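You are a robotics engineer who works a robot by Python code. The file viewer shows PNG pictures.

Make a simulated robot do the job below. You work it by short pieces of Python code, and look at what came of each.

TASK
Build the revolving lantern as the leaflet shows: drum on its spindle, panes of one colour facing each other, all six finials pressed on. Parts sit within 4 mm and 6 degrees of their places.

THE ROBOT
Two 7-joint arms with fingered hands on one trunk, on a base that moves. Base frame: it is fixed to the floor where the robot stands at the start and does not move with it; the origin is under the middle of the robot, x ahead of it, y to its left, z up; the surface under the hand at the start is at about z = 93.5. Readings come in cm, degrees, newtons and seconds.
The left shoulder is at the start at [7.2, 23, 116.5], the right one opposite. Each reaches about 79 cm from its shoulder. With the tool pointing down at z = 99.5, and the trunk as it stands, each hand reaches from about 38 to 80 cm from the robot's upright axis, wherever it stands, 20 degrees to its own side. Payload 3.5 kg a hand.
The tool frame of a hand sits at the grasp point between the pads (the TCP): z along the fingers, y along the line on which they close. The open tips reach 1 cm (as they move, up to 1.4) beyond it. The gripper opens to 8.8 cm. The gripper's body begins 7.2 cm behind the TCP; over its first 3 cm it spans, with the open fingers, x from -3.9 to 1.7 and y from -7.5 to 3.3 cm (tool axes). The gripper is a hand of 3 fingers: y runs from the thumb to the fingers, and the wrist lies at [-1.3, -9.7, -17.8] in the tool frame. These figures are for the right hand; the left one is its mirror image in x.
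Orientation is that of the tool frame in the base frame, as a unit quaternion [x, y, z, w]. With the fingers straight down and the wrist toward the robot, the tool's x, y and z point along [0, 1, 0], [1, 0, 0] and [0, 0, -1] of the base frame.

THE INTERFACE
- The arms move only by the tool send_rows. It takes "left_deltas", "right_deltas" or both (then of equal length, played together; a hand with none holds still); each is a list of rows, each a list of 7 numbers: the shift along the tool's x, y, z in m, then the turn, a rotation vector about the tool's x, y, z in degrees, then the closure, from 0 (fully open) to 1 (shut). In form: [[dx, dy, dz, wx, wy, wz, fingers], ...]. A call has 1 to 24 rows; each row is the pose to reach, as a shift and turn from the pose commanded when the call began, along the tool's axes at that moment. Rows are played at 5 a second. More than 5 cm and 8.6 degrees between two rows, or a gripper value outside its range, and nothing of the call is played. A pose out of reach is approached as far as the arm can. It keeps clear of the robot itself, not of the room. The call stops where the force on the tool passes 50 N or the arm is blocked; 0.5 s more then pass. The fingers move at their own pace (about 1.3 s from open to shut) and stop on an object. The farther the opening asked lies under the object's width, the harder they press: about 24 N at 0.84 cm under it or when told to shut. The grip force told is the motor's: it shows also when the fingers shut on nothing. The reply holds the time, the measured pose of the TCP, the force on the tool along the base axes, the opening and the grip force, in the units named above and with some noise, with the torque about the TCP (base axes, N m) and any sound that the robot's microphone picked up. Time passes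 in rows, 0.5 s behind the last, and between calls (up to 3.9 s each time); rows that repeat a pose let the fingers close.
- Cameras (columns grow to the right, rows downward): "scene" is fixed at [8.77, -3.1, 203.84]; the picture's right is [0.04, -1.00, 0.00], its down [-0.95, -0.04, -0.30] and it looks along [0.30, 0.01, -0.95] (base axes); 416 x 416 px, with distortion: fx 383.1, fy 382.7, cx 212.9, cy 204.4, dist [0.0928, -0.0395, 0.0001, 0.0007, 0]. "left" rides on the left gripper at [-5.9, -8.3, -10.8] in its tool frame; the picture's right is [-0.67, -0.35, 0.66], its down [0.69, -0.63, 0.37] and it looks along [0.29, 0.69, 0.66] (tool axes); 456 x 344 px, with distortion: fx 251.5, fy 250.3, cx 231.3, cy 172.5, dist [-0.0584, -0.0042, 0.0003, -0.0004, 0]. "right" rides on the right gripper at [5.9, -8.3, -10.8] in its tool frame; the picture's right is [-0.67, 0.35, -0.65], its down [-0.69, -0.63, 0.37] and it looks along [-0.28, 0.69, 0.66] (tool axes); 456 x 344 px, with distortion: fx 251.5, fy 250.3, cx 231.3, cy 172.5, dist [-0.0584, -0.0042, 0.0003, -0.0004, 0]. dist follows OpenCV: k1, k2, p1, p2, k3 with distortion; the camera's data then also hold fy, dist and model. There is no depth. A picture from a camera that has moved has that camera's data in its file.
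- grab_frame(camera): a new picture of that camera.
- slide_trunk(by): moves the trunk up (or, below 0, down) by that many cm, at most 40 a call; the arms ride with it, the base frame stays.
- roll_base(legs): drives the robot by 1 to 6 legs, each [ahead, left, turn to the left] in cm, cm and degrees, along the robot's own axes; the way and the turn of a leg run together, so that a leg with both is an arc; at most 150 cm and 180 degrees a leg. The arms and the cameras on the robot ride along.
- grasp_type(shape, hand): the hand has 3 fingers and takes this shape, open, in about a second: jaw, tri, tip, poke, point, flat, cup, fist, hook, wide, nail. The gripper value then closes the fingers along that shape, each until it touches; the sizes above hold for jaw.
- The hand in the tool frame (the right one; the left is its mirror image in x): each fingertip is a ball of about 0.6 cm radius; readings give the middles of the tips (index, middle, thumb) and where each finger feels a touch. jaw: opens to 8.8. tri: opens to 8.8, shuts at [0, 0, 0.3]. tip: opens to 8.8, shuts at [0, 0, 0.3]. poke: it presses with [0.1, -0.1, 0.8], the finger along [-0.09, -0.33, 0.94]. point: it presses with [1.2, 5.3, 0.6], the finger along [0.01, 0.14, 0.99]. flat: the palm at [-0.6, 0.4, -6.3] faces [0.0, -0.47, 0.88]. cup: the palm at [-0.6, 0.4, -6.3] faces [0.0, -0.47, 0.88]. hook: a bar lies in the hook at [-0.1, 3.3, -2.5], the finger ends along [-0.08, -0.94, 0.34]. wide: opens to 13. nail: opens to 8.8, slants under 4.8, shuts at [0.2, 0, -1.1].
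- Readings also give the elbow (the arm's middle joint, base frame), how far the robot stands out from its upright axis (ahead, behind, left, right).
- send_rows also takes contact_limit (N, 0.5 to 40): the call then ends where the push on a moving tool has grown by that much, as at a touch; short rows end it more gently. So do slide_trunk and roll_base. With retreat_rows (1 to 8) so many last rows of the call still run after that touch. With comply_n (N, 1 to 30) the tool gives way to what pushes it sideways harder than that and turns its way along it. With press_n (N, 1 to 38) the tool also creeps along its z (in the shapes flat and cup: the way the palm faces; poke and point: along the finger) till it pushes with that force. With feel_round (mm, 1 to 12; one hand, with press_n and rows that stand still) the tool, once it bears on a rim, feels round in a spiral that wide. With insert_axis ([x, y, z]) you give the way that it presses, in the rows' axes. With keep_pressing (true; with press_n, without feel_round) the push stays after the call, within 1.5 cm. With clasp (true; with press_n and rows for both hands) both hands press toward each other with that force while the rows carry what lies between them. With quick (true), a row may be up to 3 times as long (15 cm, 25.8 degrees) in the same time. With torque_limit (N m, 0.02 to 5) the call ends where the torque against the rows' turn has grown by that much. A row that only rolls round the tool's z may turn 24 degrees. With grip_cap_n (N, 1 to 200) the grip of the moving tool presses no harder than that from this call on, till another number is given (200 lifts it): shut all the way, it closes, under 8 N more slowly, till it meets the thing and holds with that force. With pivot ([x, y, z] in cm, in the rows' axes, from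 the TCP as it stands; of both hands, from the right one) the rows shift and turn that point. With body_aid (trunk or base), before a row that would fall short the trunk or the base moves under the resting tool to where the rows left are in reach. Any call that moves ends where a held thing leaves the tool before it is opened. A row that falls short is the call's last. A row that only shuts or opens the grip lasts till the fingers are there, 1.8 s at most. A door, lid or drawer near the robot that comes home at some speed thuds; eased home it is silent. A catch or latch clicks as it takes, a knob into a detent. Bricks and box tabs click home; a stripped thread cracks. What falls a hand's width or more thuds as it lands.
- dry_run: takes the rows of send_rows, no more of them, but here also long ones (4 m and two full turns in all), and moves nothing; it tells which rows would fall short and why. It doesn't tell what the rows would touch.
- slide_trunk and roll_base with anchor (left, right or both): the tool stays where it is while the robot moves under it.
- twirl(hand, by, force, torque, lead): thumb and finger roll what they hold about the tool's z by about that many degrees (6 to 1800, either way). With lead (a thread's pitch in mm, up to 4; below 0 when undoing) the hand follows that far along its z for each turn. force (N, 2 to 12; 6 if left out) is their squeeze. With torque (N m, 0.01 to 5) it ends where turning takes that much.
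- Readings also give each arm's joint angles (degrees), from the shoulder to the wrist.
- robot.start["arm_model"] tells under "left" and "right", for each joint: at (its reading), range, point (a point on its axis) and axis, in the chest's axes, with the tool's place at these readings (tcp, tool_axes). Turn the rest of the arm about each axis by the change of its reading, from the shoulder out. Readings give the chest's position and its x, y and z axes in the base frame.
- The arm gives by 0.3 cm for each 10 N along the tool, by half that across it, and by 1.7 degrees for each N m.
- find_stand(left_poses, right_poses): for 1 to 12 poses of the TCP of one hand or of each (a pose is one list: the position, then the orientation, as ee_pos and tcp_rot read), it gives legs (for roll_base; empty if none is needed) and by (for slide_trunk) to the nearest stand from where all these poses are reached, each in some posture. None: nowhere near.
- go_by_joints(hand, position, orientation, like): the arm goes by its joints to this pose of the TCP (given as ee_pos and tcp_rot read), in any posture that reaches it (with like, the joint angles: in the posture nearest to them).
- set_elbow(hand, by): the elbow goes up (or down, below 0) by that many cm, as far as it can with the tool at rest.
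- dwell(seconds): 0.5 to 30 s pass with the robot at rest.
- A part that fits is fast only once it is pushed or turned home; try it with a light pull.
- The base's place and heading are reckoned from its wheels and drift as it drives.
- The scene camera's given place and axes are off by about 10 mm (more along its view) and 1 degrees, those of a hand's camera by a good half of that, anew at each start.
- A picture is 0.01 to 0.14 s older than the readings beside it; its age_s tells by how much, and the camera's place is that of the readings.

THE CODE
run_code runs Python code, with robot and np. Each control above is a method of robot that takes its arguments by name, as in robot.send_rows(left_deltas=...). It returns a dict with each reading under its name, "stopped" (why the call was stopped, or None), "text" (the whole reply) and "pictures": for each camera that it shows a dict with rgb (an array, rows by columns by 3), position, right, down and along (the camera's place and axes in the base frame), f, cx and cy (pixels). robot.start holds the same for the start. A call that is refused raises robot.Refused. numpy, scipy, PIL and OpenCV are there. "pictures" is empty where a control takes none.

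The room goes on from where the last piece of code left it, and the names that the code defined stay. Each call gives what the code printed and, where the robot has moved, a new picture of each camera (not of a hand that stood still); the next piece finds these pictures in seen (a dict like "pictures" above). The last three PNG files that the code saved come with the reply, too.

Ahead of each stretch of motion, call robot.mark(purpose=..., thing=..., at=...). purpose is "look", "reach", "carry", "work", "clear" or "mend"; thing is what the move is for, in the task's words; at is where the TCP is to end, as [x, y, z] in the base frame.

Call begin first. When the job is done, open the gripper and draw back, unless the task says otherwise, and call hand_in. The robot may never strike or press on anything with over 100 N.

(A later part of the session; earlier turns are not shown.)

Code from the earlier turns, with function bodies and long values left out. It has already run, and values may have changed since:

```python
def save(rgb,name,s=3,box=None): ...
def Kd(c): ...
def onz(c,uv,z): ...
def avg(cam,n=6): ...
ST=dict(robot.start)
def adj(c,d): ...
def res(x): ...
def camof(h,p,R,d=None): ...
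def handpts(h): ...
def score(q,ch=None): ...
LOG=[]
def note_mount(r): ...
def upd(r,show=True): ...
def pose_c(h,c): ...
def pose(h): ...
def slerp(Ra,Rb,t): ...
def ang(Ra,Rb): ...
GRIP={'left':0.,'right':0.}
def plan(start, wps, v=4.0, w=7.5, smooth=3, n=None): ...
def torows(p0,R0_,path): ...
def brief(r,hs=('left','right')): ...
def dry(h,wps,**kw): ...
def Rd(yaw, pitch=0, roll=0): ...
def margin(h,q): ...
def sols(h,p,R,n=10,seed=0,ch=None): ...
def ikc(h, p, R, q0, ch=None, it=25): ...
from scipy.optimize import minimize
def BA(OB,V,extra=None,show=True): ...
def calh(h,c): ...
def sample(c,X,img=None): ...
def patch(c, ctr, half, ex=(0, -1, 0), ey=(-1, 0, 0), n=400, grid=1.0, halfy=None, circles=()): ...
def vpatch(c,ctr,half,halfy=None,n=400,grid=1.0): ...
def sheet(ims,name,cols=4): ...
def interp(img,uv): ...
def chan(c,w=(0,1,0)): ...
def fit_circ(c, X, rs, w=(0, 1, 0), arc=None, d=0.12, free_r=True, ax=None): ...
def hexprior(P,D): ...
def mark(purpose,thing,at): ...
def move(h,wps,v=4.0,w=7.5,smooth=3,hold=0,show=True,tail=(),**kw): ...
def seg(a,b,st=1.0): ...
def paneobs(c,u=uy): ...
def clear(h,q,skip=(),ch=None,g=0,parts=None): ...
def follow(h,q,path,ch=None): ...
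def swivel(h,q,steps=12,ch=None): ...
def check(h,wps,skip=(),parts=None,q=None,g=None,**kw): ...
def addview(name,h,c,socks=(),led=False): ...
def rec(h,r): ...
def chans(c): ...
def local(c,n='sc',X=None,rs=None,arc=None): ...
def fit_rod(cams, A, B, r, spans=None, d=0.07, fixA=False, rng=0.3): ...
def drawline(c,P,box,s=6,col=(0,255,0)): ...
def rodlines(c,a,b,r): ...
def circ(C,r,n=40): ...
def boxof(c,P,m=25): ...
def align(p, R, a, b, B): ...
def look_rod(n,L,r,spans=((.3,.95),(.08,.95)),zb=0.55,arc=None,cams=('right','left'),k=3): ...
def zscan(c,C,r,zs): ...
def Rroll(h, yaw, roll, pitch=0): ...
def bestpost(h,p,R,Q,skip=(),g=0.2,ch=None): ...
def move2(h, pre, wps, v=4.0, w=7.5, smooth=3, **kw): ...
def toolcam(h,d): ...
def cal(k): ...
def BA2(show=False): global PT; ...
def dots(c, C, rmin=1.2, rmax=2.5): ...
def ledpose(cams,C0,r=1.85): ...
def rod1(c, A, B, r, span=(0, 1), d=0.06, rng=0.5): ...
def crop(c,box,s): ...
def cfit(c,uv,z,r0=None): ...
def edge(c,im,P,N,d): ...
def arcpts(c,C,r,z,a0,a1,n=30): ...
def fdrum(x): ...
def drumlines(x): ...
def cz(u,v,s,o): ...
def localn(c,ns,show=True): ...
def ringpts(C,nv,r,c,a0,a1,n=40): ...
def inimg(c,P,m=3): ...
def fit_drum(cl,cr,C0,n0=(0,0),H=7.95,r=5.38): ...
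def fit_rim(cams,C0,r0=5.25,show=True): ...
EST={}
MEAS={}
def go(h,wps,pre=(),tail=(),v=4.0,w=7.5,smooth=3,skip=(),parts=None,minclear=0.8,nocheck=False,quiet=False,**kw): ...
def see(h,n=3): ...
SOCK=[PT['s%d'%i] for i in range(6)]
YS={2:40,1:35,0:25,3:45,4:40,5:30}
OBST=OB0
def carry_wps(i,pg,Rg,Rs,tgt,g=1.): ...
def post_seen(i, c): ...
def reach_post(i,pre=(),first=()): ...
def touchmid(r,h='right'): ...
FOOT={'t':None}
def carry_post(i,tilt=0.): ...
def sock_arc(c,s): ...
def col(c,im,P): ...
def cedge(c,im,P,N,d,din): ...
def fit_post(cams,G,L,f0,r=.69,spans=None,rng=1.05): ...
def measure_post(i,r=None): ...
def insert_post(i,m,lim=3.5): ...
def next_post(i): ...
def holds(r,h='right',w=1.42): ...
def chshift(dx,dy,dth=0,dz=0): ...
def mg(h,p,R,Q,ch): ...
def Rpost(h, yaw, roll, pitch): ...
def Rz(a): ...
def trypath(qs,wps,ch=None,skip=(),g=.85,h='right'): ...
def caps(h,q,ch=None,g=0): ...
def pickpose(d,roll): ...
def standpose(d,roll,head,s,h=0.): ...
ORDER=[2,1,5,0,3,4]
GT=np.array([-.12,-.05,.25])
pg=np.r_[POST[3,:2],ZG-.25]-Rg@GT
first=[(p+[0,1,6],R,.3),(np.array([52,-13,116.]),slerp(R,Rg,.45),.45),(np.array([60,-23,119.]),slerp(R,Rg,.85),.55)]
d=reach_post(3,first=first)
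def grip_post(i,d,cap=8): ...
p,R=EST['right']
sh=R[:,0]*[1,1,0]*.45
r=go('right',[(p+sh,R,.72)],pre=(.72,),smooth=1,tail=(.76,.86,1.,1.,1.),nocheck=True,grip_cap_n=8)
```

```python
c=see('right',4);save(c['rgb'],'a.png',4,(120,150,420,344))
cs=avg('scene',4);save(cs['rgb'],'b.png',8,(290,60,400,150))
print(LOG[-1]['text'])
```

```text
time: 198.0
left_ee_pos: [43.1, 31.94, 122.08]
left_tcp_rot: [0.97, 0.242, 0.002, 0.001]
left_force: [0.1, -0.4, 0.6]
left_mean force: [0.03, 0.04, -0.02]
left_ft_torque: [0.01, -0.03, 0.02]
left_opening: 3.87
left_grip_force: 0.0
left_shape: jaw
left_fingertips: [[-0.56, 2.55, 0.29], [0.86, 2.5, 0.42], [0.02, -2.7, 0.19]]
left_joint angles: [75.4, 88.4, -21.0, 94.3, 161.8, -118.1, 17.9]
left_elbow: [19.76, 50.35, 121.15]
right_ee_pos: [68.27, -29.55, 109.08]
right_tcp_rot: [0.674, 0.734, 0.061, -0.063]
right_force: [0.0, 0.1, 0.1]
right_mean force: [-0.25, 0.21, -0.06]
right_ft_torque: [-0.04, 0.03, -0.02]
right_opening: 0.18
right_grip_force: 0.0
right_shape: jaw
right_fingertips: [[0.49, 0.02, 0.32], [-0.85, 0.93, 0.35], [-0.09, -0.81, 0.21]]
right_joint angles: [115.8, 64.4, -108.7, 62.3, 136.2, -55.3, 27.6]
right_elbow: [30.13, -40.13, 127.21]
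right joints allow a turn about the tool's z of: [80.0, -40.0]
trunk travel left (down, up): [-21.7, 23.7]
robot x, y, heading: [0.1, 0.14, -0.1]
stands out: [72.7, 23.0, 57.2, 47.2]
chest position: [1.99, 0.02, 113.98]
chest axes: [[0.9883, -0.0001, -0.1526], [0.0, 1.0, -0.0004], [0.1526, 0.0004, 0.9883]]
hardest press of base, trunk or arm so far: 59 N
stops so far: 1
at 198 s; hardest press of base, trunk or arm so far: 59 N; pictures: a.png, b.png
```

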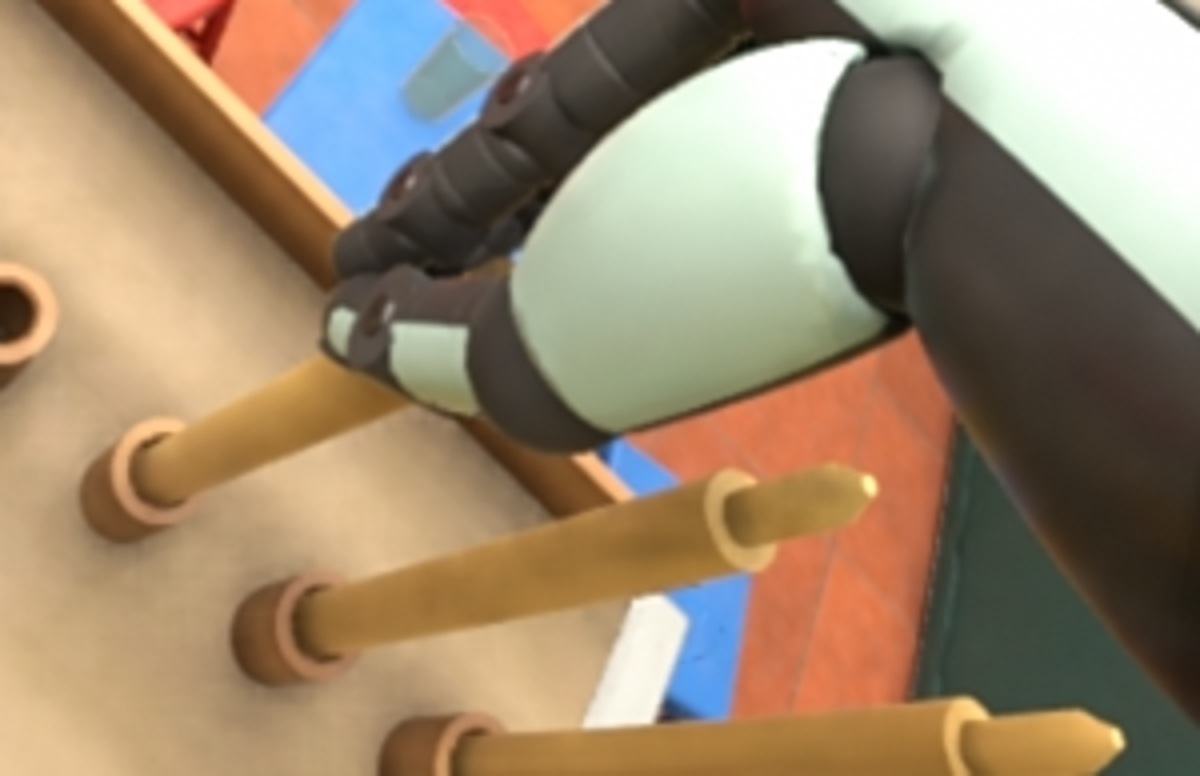

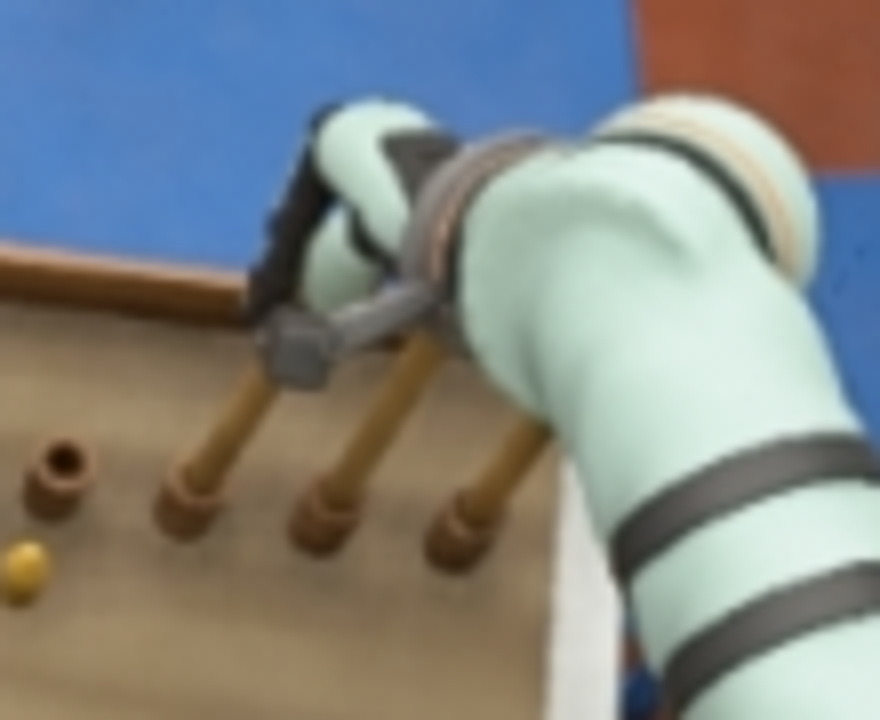

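```python
p,R=EST['right'];sh=-R[:,0]*[1,1,0]*.3;mark('mend','post',p+sh)
r=go('right',[(p+sh,R,.62)],pre=(.62,),smooth=1,tail=(.62,),nocheck=True)
c=see('right',4);top=post_seen(3,c);p,R=MEAS['right'];print('post in tool',R.T@(np.r_[top[:2],(p+R@GT)[2]]-p),r['right_fingertips'])
```

```text
t 199.4 stop: - | at [ 68.35 -29.84 108.97] err [-0.04  0.02  0.01] F [-0.2, 0.1, 0.6] open 3.33 gf 0.0 touch None
  post sideways [-0.04 -0.09] depth 0.03 scores 9.7 6.3 -> offset [0.03 0.  ]
post in tool [-0.27 -0.04  0.22] [[0.51, 2.33, 0.27], [-0.93, 2.31, 0.27], [-0.02, -2.3, 0.36]]
at 199 s; hardest press of base, trunk or arm so far: 59 N; pictures: scene, right, a.png
```

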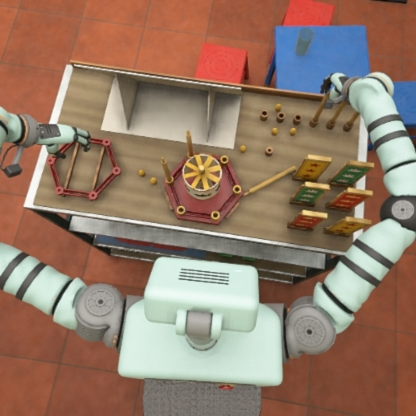

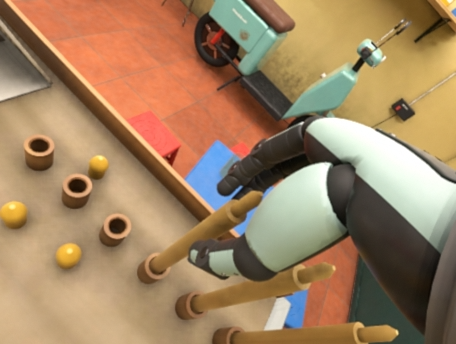

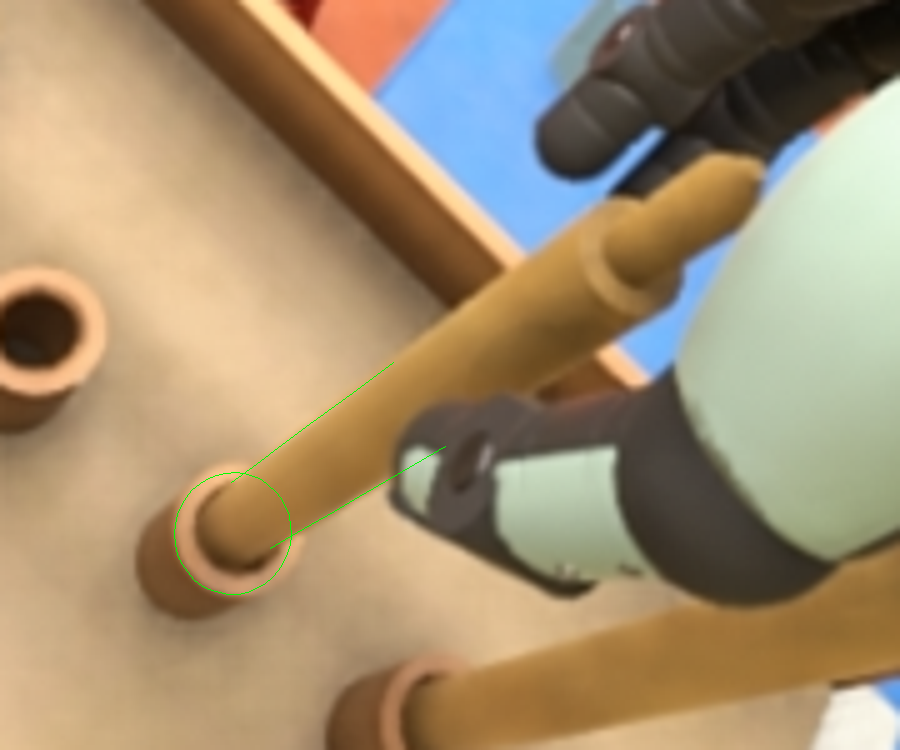

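```python
r=grip_post(3,np.zeros(3))
```

```text
t 201.9 stop: - | at [ 68.34 -29.82 108.98] err [-0.05  0.03  0.01] F [-0.2, 0.3, 0.6] open 0.57 gf 5.9 touch [[0.22, 0.65, 0.2], [-0.7, 0.7, 0.42], [-0.2, -0.5, 0.32]]
  tips [[0.52, 0.89, 0.38], [-1.06, 1.12, 0.41], [0.05, -0.86, 0.34]]
at 202 s; hardest press of base, trunk or arm so far: 59 N; pictures: scene, right
```

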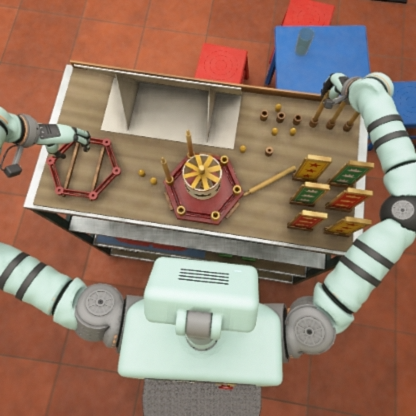

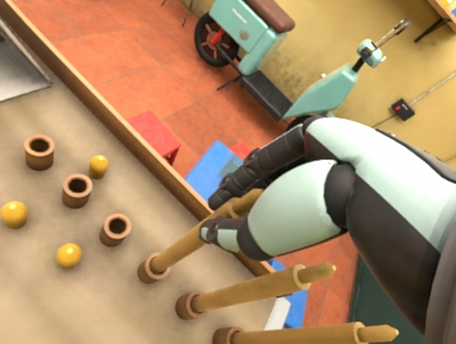

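```python
def centre3(r,h='right',rad=.7):
    t=np.array([x for x in r[h+'_touch'] if x is not None],float)
    s=minimize(lambda c:np.sum((np.linalg.norm(t[:,:2]-c,axis=1)-rad)**2),t[:,:2].mean(0)*[1,0]);return np.r_[s.x,t[:,2].mean()]
def carry_post(i,v=3.2):
    pg,Rg=EST['right'];s=ORDER[i];OBST.pop('p%d'%(i+1),None)
    L=(pg+Rg@GT)[2]-94.5;FOOT['L']=L
    Rs=Rroll('right',YS[s],10)
    tgt=SOCK[s]+[0,0,1.0+L]-Rs@GT
    mark('carry','post',tgt-[0,0,3.8])
    return go('right',carry_wps(i,pg,Rg,Rs,tgt),v=v)
GT=centre3(r);print(GT)
r=carry_post(3);print(r['right_fingertips'])
if not r['stopped']:
    GT=centre3(r);print(GT);m=measure_post(3)
```

```text
[-0.27  0.17  0.31]
plan 19 rows, clear (np.float64(2.3), 'body', 'p5') margin 24 dq 9
 t 206.6 stop: - | at [ 52.89  -2.85 114.33] err [-0.02 -0.07  0.04] F [0.8, 1.1, -0.2] open 0.62 gf 3.9 touch [None, [-0.85, 0.71, 0.4], [-0.24, -0.55, 0.2]]
[[0.45, 0.66, 0.22], [-0.9, 0.95, 0.42], [-0.05, -0.86, 0.28]]
[-0.55  0.08  0.3 ]
  cam shifts [0.13 0.15] [-0.09  0.22] top [-0.12 -0.52] foot (own camera) [ 1.06 -0.85  1.06] 14.2
  both cameras [ 0.49 -0.8   1.02] 20.9
at 207 s; hardest press of base, trunk or arm so far: 59 N; pictures: scene, right, a.png
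```

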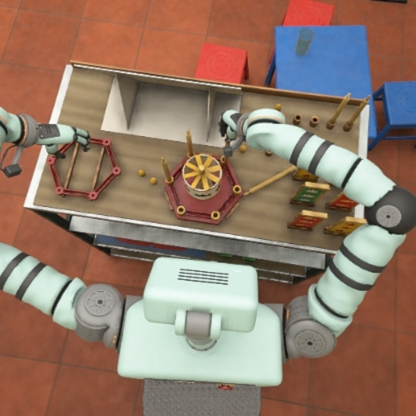

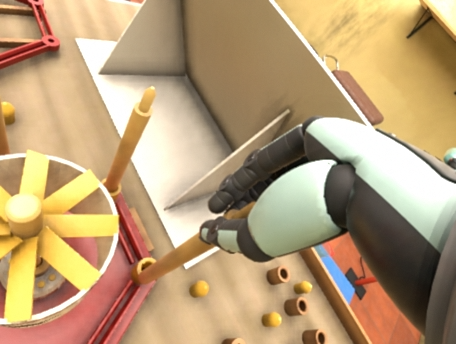

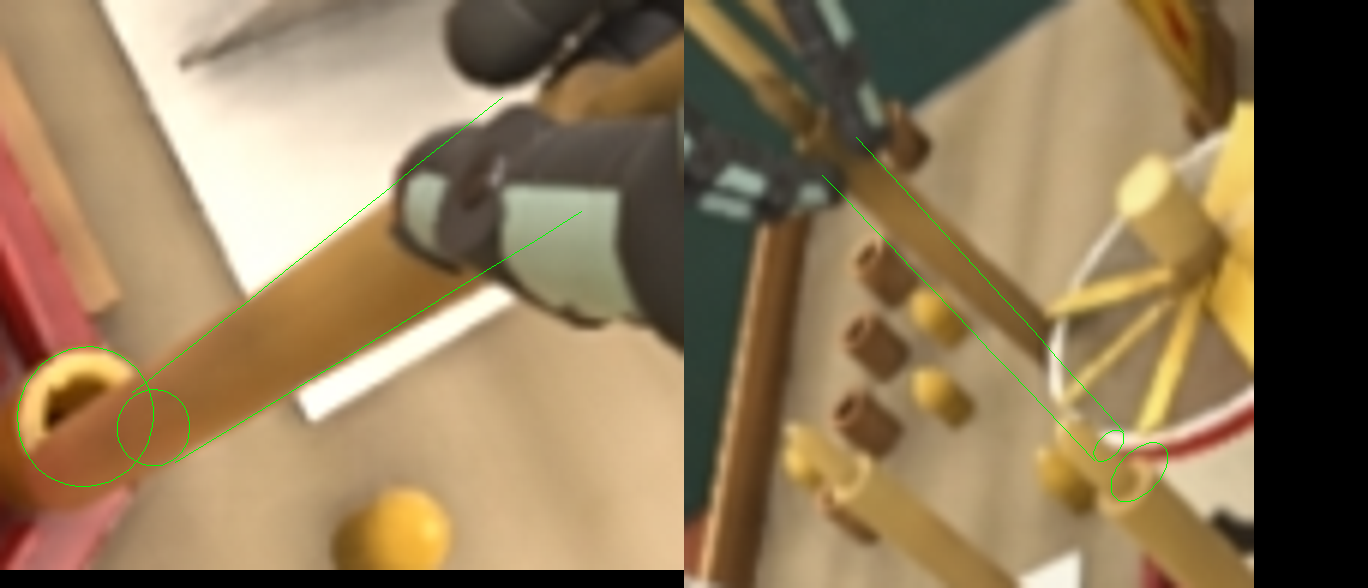

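```python
cR=see('right',2);cL=see('left',2);cS=dict(cal('S'));cS['rgb']=avg('scene',2)['rgb']
save(cR['rgb'],'a.png',8,(110,190,260,300));save(cS['rgb'],'b.png',12,(195,110,275,190))
print(boxof(cL,[seg(SOCK[0],SOCK[0]+[0,0,18])]));save(cL['rgb'],'c.png',8,(190,20,330,130))
print(MEAS['right'][0],FOOT['L'])
```

```text
(179, 3, 291, 115)
[ 52.89  -2.85 114.33] 14.116793693764777
at 207 s; hardest press of base, trunk or arm so far: 59 N; pictures: a.png, b.png, c.png
```

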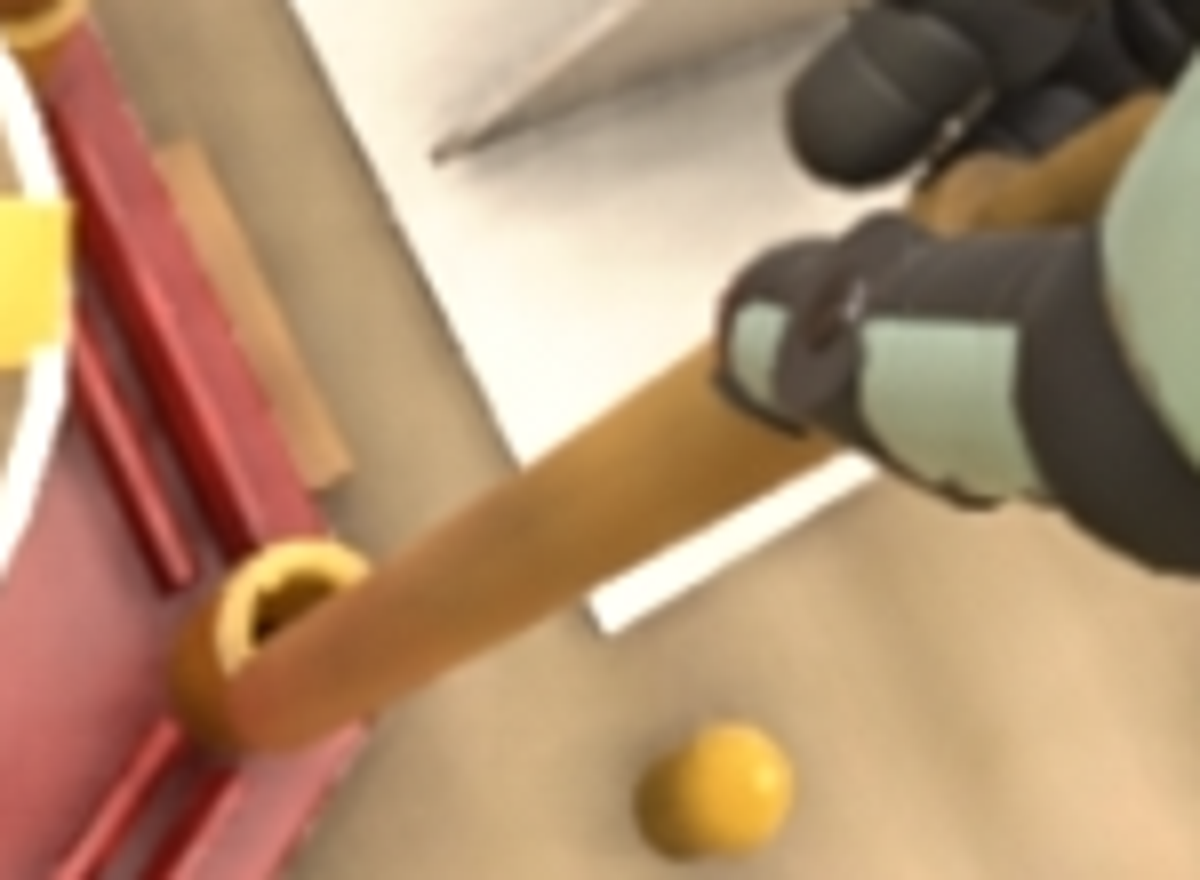

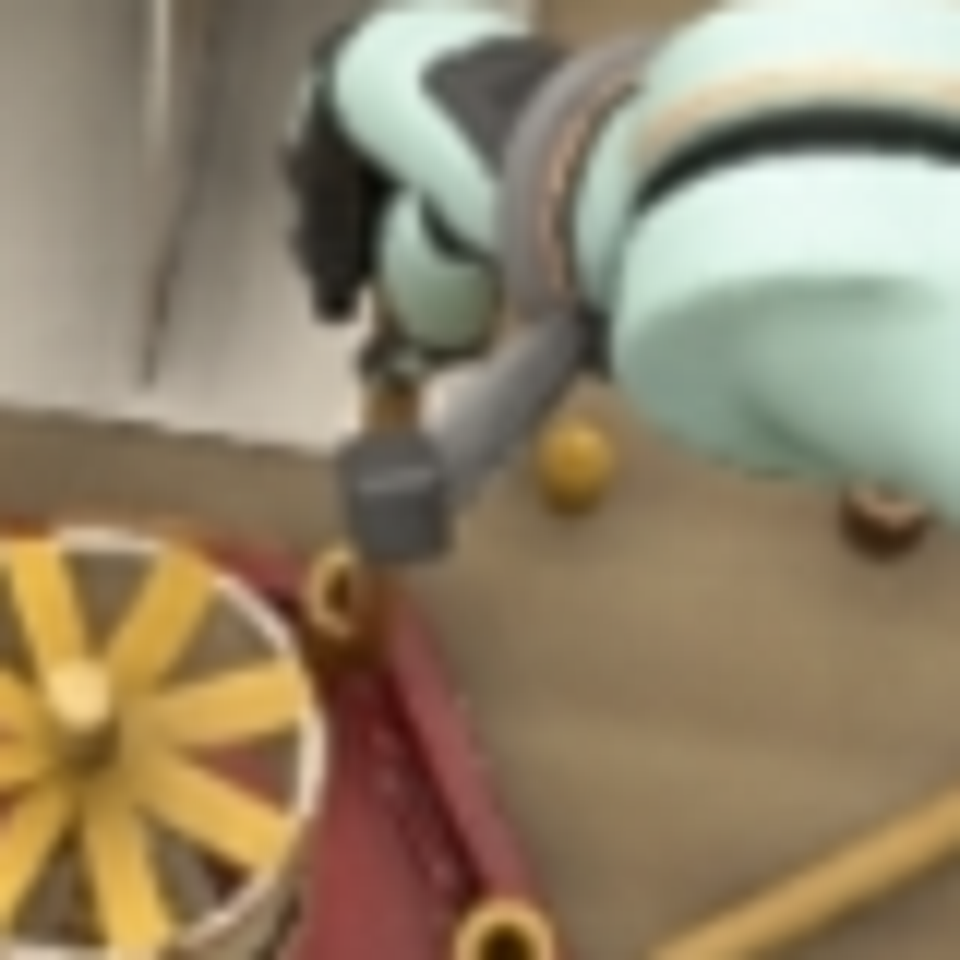

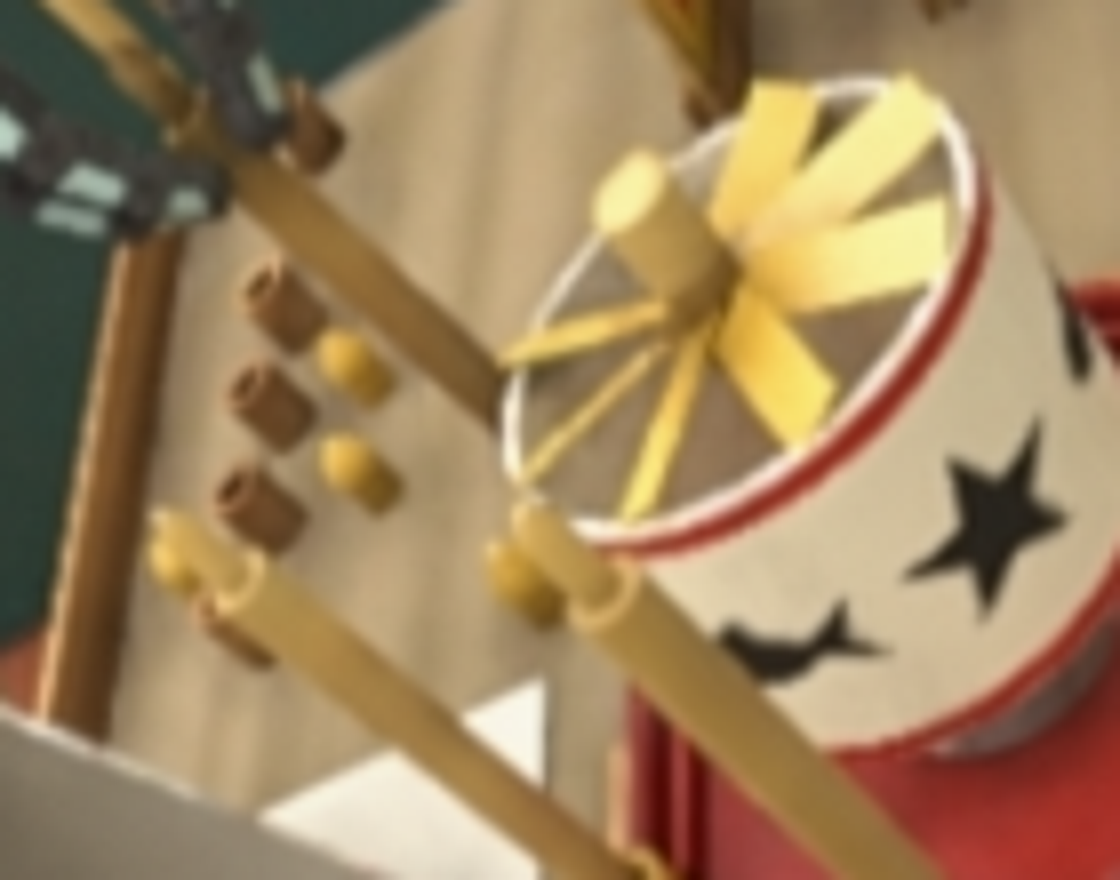

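```python
def measure2(s,cR,cL,b0=None,cS=None,spanL=(.5,.9),G_t=None):
    p,R=MEAS['right']
    cr,e=local(cR,'s%d'%s,arc=sock_arc(cR,s),rs=[(1.18,-1)])
    print('right shift',e)
    return cr,e
cr,e=measure2(0,cR,cL)
e2=local(cR,'s0',arc=np.linspace(30,200,30),rs=[(1.18,-1)])[1];print(e2)
b0=onz(cr,(145.1,277.),99.85)[0];print(b0-SOCK[0])
p,R=MEAS['right'];G=p-e+R@GT
E=[local(cL,n,arc=sock_arc(cL,int(n[1])),rs=[(1.18,-1)])[1] for n in ('s3','s4')];print(E)
cl_=dict(cL);cl_['position']=cL['position']-np.mean(E,0)
b,sc=fit_post([cr],G,FOOT['L'],b0,rng=.3);print(b-SOCK[0],sc,G-SOCK[0])
n,x,s_=rod1(cl_,G,b,.69,span=(.1,.5),rng=.8);print('left cam',n,x,s_)
sheet([drawline(c,rodlines(c,G,b,.69)+[circ(SOCK[0],1.18),circ(b,.63)],boxof(c,[seg(G,b)]),6) for c in (cr,cl_,cS)],'a.png')
```

```text
right shift [0.1  0.11 0.  ]
[0.1  0.12 0.  ]
[-1.03 -0.56  1.03]
[array([-0.09,  0.22,  0.  ]), array([-0.07,  0.29,  0.  ])]
[-1.08 -0.55  1.04] 13.35993750722023 [-0.09 -0.48 15.12]
left cam [-0.89 -0.45  0.06] [ 0.19 -0.31] 7.792306139479827
at 207 s; hardest press of base, trunk or arm so far: 59 N; pictures: none, as the robot has not moved
```

View a.png

```text
The path a.png is not an absolute path, it should start with `/`. Maybe you meant /a.png?
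```

```python
sheet([drawline(c,rodlines(c,G,b,.69)+[circ(SOCK[0],1.18),circ(b,.63)],boxof(c,[seg(G,b)],18),s_) for c,s_ in ((cr,6),(cl_,6),(cS,8))],'b.png',cols=3)
```

```text
at 207 s; hardest press of base, trunk or arm so far: 59 N; pictures: none, as the robot has not moved
```

```python
import os
ims=[drawline(c,rodlines(c,G,b,.69)+[circ(SOCK[0],1.18),circ(b,.63)],boxof(c,[seg(G,b)],18),s_) for c,s_ in ((cr,6),(cl_,6),(cS,8))]
print([i.size for i in ims],os.getcwd())
sheet(ims,'fit1.png',cols=3);print([(f,os.path.getsize(f)) for f in os.listdir('.') if f.endswith('png')][:20])
```

```text
[(690, 534), (522, 480), (304, 488)] /workdir/runs/start0
[('r.png', 864564), ('leaf.png', 1136047), ('a.png', 620812), ('fit1.png', 496886), ('c.png', 504010), ('s.png', 732706), ('scene.png', 628050), ('s2.png', 975083), ('l.png', 518152), ('left.png', 571273), ('b.png', 496886), ('right.png', 507811)]
at 207 s; hardest press of base, trunk or arm so far: 59 N; pictures: none, as the robot has not moved
```

View /workdir/runs/start0/fit1.png

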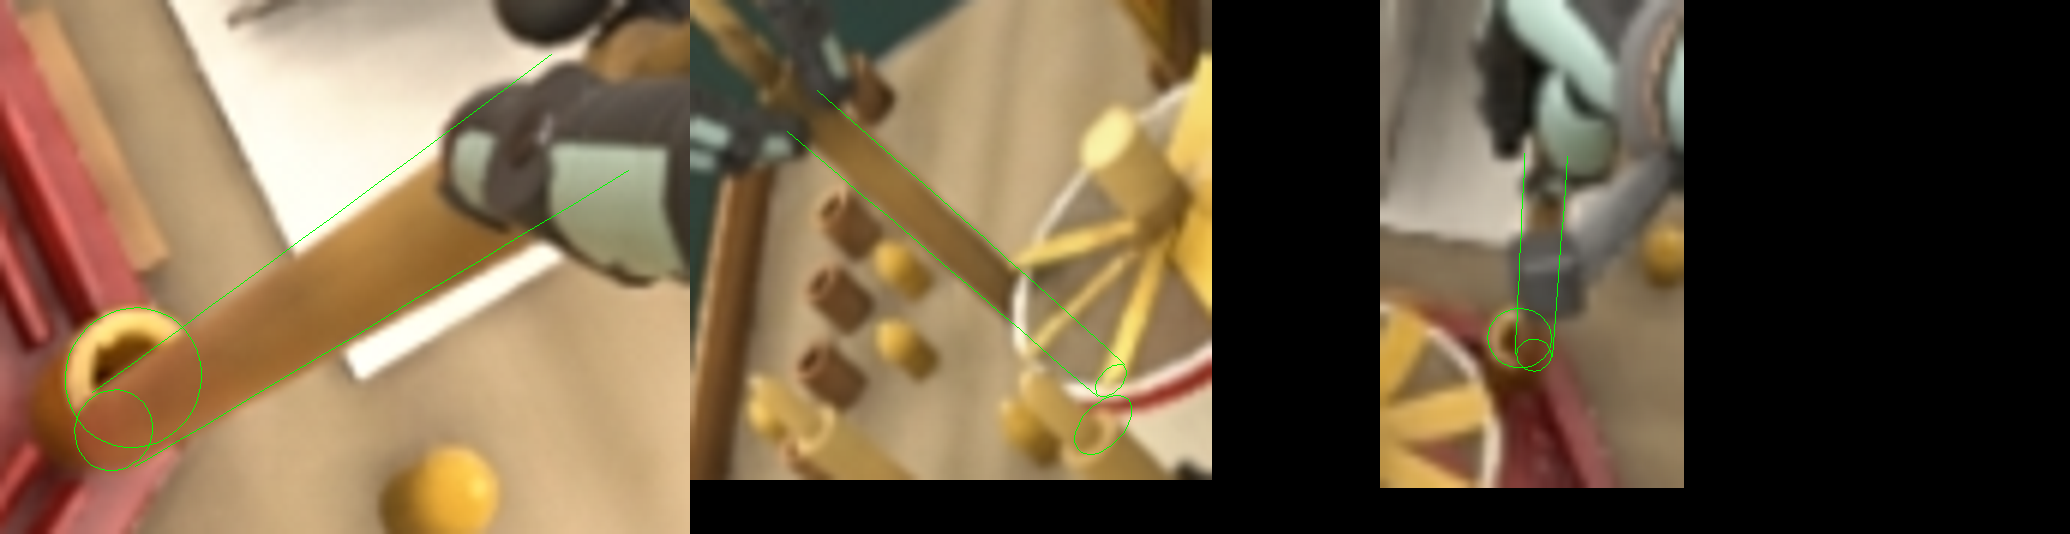

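```python
n1,x1,s1=rod1(cr,G,b,.69,span=(.35,.9),rng=.6);print(n1,x1,s1)
G2=G+n1*x1[0];b2=b+n1*x1[1]
print((G2-SOCK[0]),(b2-SOCK[0]),R.T@(G2-(p-e)))
n2,x2,s2=rod1(cl_,G2,b2,.69,span=(.1,.5),rng=.6);print(n2,x2,s2)
im=drawline(cr,rodlines(cr,G2,b2,.69)+[circ(SOCK[0],1.18),circ(b2,.63)],boxof(cr,[seg(G,b)],18),8);im.save('a.png')
```

```text
[-0.01 -1.    0.01] [ 0.2  -0.03] 11.423035147435556
[-0.1  -0.68 15.12] [-1.08 -0.52  1.04] [-0.73 -0.01  0.27]
[-0.89 -0.45  0.06] [ 0.11 -0.31] 7.771118263116987
at 207 s; hardest press of base, trunk or arm so far: 59 N; pictures: a.png
```

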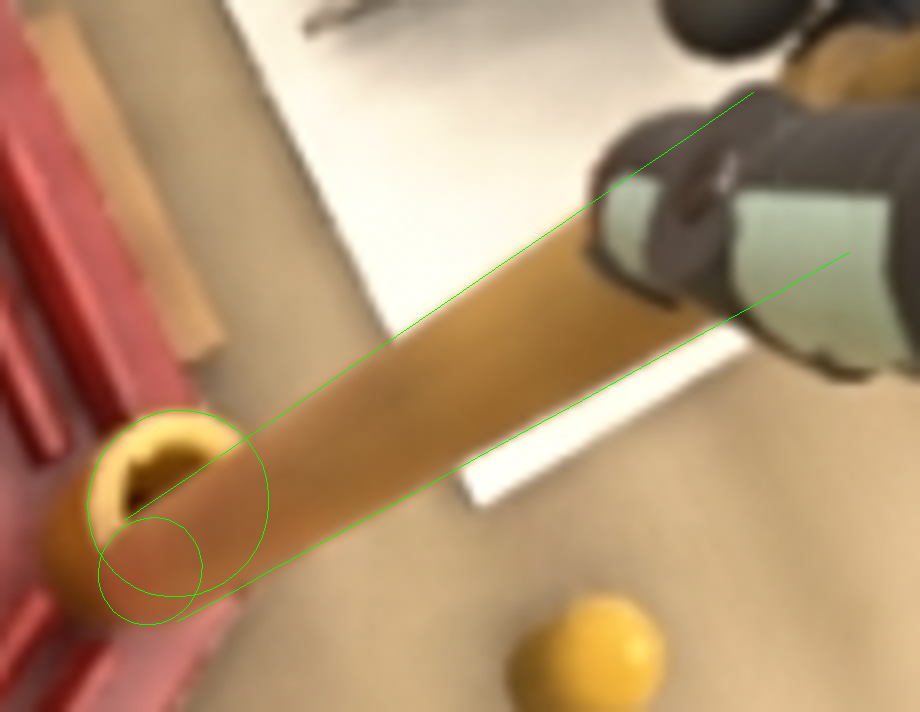

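```python
bb=SOCK[0]+[-1.0,-.52,1.0]
def insert2(s,p,R,G,b,lim=3.5,h0=.3,g=1.):
    EST['right']=(p,R)
    pn,Rn=align(p,R,G,b,SOCK[s]+[0,0,h0])
    mark('work','post',pn-[0,0,h0+2.8])
    r=go('right',[(pn,Rn,g,.4),(pn-[0,0,.9],Rn,g,.4),(pn-[0,0,h0+2.4],Rn,g,.5),(pn-[0,0,h0+3.4],Rn,g,.25)],w=1.4,smooth=1,nocheck=True,contact_limit=lim)
    depth=b[2]-SOCK[s][2]+(MEAS['right'][0][2]-p[2])
    print('  foot now at',round(depth,2),'cm from the socket top',r['right_fingertips']);return r,depth
r,dep=insert2(0,p-e,R,G2,bb)
```

```text
t 208.0 stop: stopped in row 5 (right hand): the held thing left the tool; the commanded  | at [ 52.95  -2.26 113.5 ] err [0.09 0.03 3.56] F [1.0, 0.2, 0.4] open 0.0 gf 3.8 touch None
  | stopped in row 5 (right hand): the held thing left the tool; the commanded pose is now the measured one
  foot now at 0.17 cm from the socket top [[0.48, 0.53, 0.4], [-0.93, 0.28, 0.29], [0.03, -0.38, 0.32]]
at 208 s; hardest press of base, trunk or arm so far: 59 N; pictures: scene, right
```

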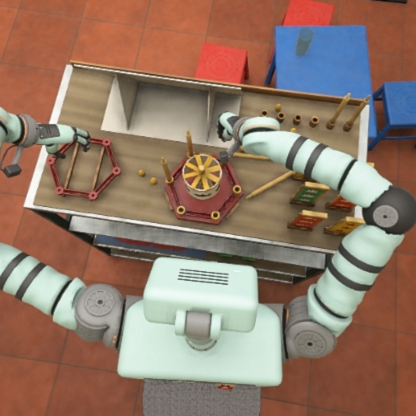

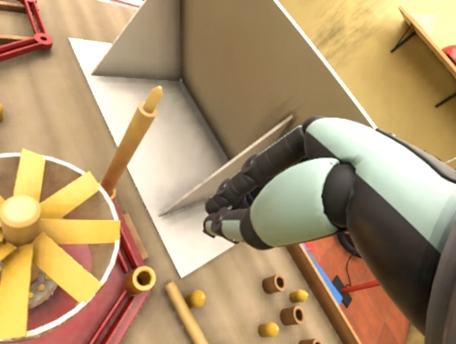

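```python
cR=see('right',4);cL=see('left',4);cS=dict(cal('S'));cS['rgb']=avg('scene',4)['rgb']
save(cR['rgb'],'a.png',4,(90,200,350,344));save(cS['rgb'],'b.png',6,(190,85,380,240));save(cL['rgb'],'c.png',6,(180,0,360,130))
print(LOG[-1]['text'][-500:])
```

```text
8.05, -32.85, 136.23]
right joints allow a turn about the tool's z of: [100.0, -100.0]
trunk travel left (down, up): [-21.7, 23.7]
robot x, y, heading: [0.1, 0.14, -0.1]
stands out: [57.1, 23.0, 57.3, 40.1]
chest position: [1.87, 0.17, 113.96]
chest axes: [[0.9883, -0.0002, -0.1523], [0.0, 1.0, -0.0011], [0.1523, 0.0011, 0.9883]]
hardest press of base, trunk or arm so far: 59 N
stops so far: 1
stopped in row 5 (right hand): the held thing left the tool; the commanded pose is now the measured one
at 208 s; hardest press of base, trunk or arm so far: 59 N; pictures: a.png, b.png, c.png
```

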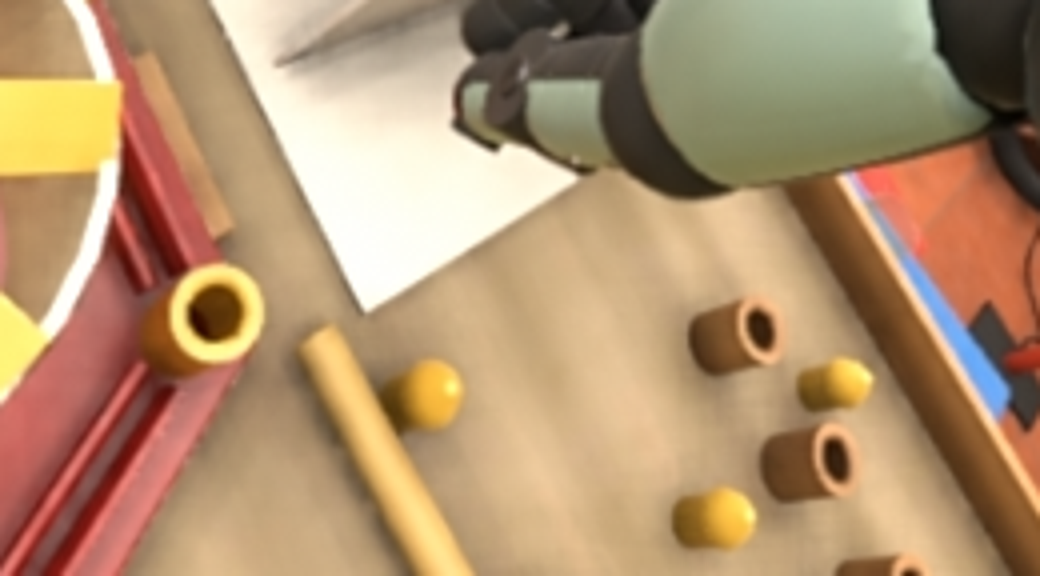

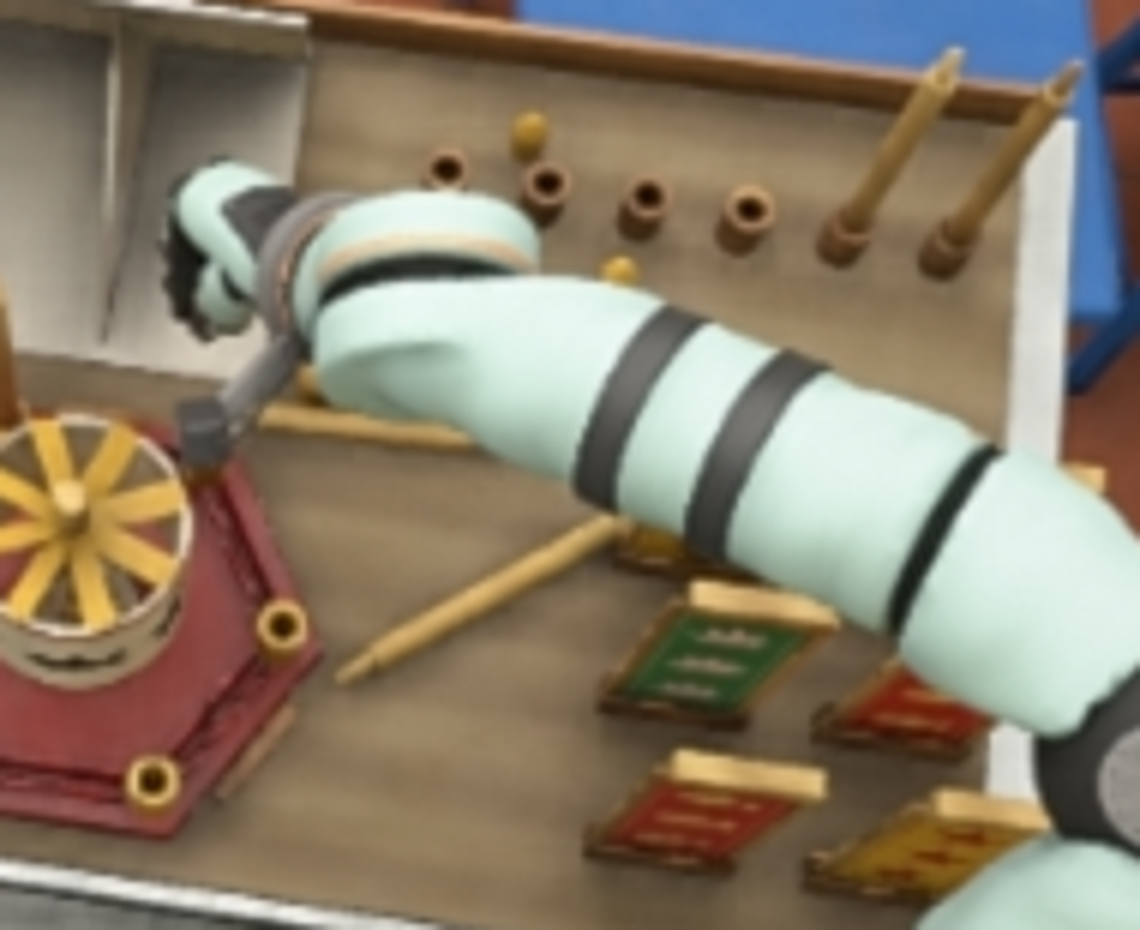

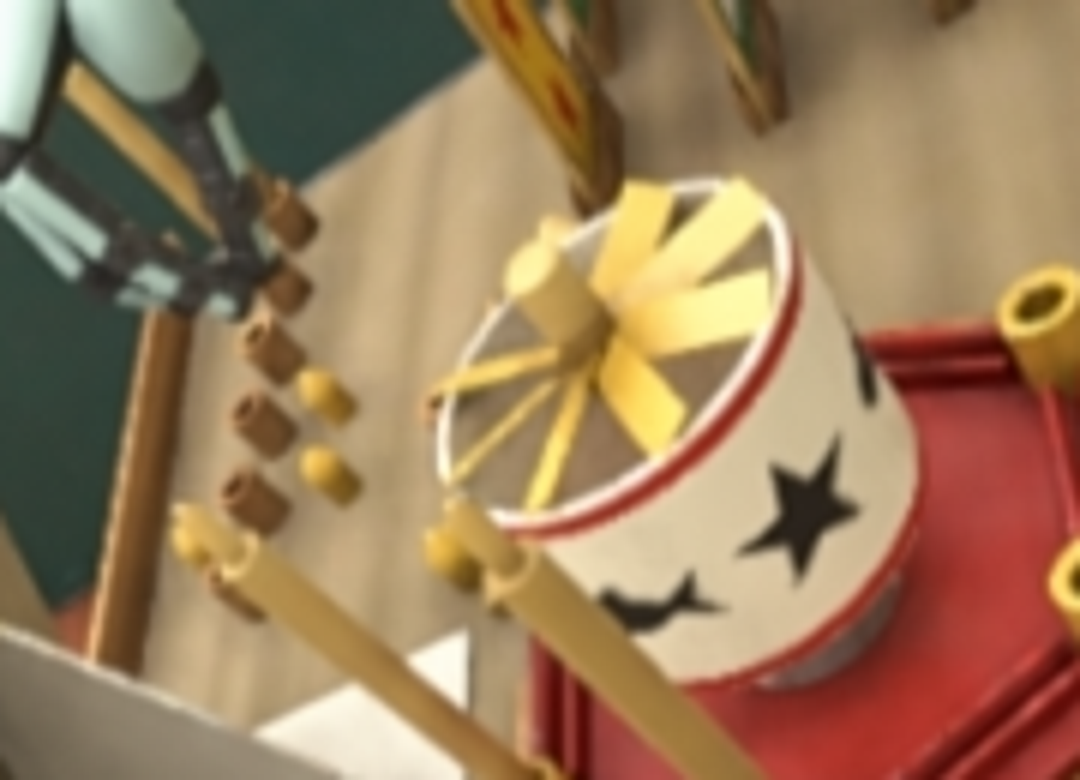

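```python
for i in (6,13,14,15,16,31,32,38,42,49,50,51,52,56,57,58,59,60,61):
    r_=LOG[i];print(i,r_['time'],r_['right_ee_pos'],r_['right_force'],r_.get('right_mean force'),r_['right_grip_force'],(r_['stopped'] or '')[:160])
print('B foot',onz(cR,(90+318/4-.5,200+338/4-.5),95.16),onz(cR,(90+440/4-.5,200+570/4-.5),95.16),'f0',onz(cR,(90+430/4-.5,200+395/4-.5),96.9))
print('A',onz(cS,(190+338/6-.5,85+682/6-.5),95.16),onz(cS,(190+620/6-.5,85+520/6-.5),95.16),'B',onz(cS,(190+270/6-.5,85+418/6-.5),95.16),onz(cS,(190+450/6-.5,85+437/6-.5),95.16))
```

```text
6 22.4 [57.62, -16.34, 104.3] [0.0, 0.0, 0.6] None 23.3 
13 53.2 [45.16, 2.86, 106.7] [0.0, -0.4, -0.2] None 5.2 stopped in row 11 (right hand): the force on the tool changed by as much as was asked; the commanded pose now lies on the row's line, as far along as the tool g
14 55.0 [45.04, 2.96, 106.27] [0.1, 0.9, 1.0] None 7.6 stopped in row 7 (right hand): the force on the tool changed by as much as was asked; the commanded pose now lies on the row's line, as far along as the tool go
15 57.0 [45.23, 2.88, 107.04] [-0.6, 0.7, -0.5] [-0.35, 0.24, -0.47] 7.6 
16 59.5 [45.04, 2.86, 105.07] [-0.8, 2.0, 5.5] None 8.0 
31 110.4 [52.23, -27.15, 127.82] [0.5, -0.3, 0.8] None 0.2 stopped in row 16 (left hand): the force on the tool changed by as much as was asked; the commanded pose now lies on the row's line, as far along as the tool go
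32 111.5 [52.18, -27.15, 127.84] [0.4, -0.1, 0.2] None 0.0 stopped in row 3 (left hand): the force on the tool changed by as much as was asked; the commanded pose now lies on the row's line, as far along as the tool got
38 131.5 [45.99, 12.85, 110.64] [-0.6, 0.0, 2.0] None 9.7 stopped in row 12 (right hand): the force on the tool changed by as much as was asked; the commanded pose now lies on the row's line, as far along as the tool g
42 146.8 [54.27, 7.12, 110.73] [0.3, -0.7, 2.0] None 9.7 stopped in row 13 (right hand): the force on the tool changed by as much as was asked; the commanded pose now lies on the row's line, as far along as the tool g
49 165.4 [46.69, -14.09, 95.62] [0.0, -0.6, 1.9] None 0.0 stopped in row 7 (right hand): the force on the tool changed by as much as was asked; the commanded pose now lies on the row's line, as far along as the tool go
50 167.6 [46.71, -14.05, 95.62] [1.4, -0.2, 1.6] [0.34, -0.2, 1.46] 10.4 
51 169.4 [47.51, -13.84, 100.76] [0.8, 0.2, -0.6] None 10.5 
52 171.4 [47.51, -13.83, 100.75] [-0.1, 0.5, -0.7] [0.06, 0.01, -0.16] 0.2 
56 177.1 [45.02, -13.5, 95.38] [-0.2, -0.9, 0.9] None 0.0 stopped in row 7 (right hand): the force on the tool changed by as much as was asked; the commanded pose now lies on the row's line, as far along as the tool go
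57 178.1 [45.05, -13.5, 95.35] [-0.7, -0.2, -0.9] None 2.9 stopped in row 2 (right hand): the held thing left the tool; the commanded pose is now the measured one
58 181.3 [44.97, -13.65, 95.58] [1.0, -0.1, 2.4] [0.31, 0.06, 1.59] 2.9 
59 182.8 [44.99, -13.56, 98.09] [-0.2, 0.1, -1.0] None 2.8 
60 184.8 [45.01, -13.55, 98.07] [0.3, -0.3, -0.1] [0.1, 0.17, 0.03] 3.4 
61 186.7 [46.64, -13.24, 101.61] [-0.2, 0.0, 0.4] None 2.9 stopped in row 8 (right hand): the held thing left the tool; the commanded pose is now the measured one
B foot [[56.63 -5.18 95.16]] [[ 56.06 -12.45  95.16]] f0 [[57.75 -8.24 96.9 ]]
A [[42.44 -9.98 95.16]] [[ 51.74 -23.86  95.16]] B [[56.43 -6.06 95.16]] [[ 55.84 -15.26  95.16]]
at 208 s; hardest press of base, trunk or arm so far: 59 N; pictures: none, as the robot has not moved
```

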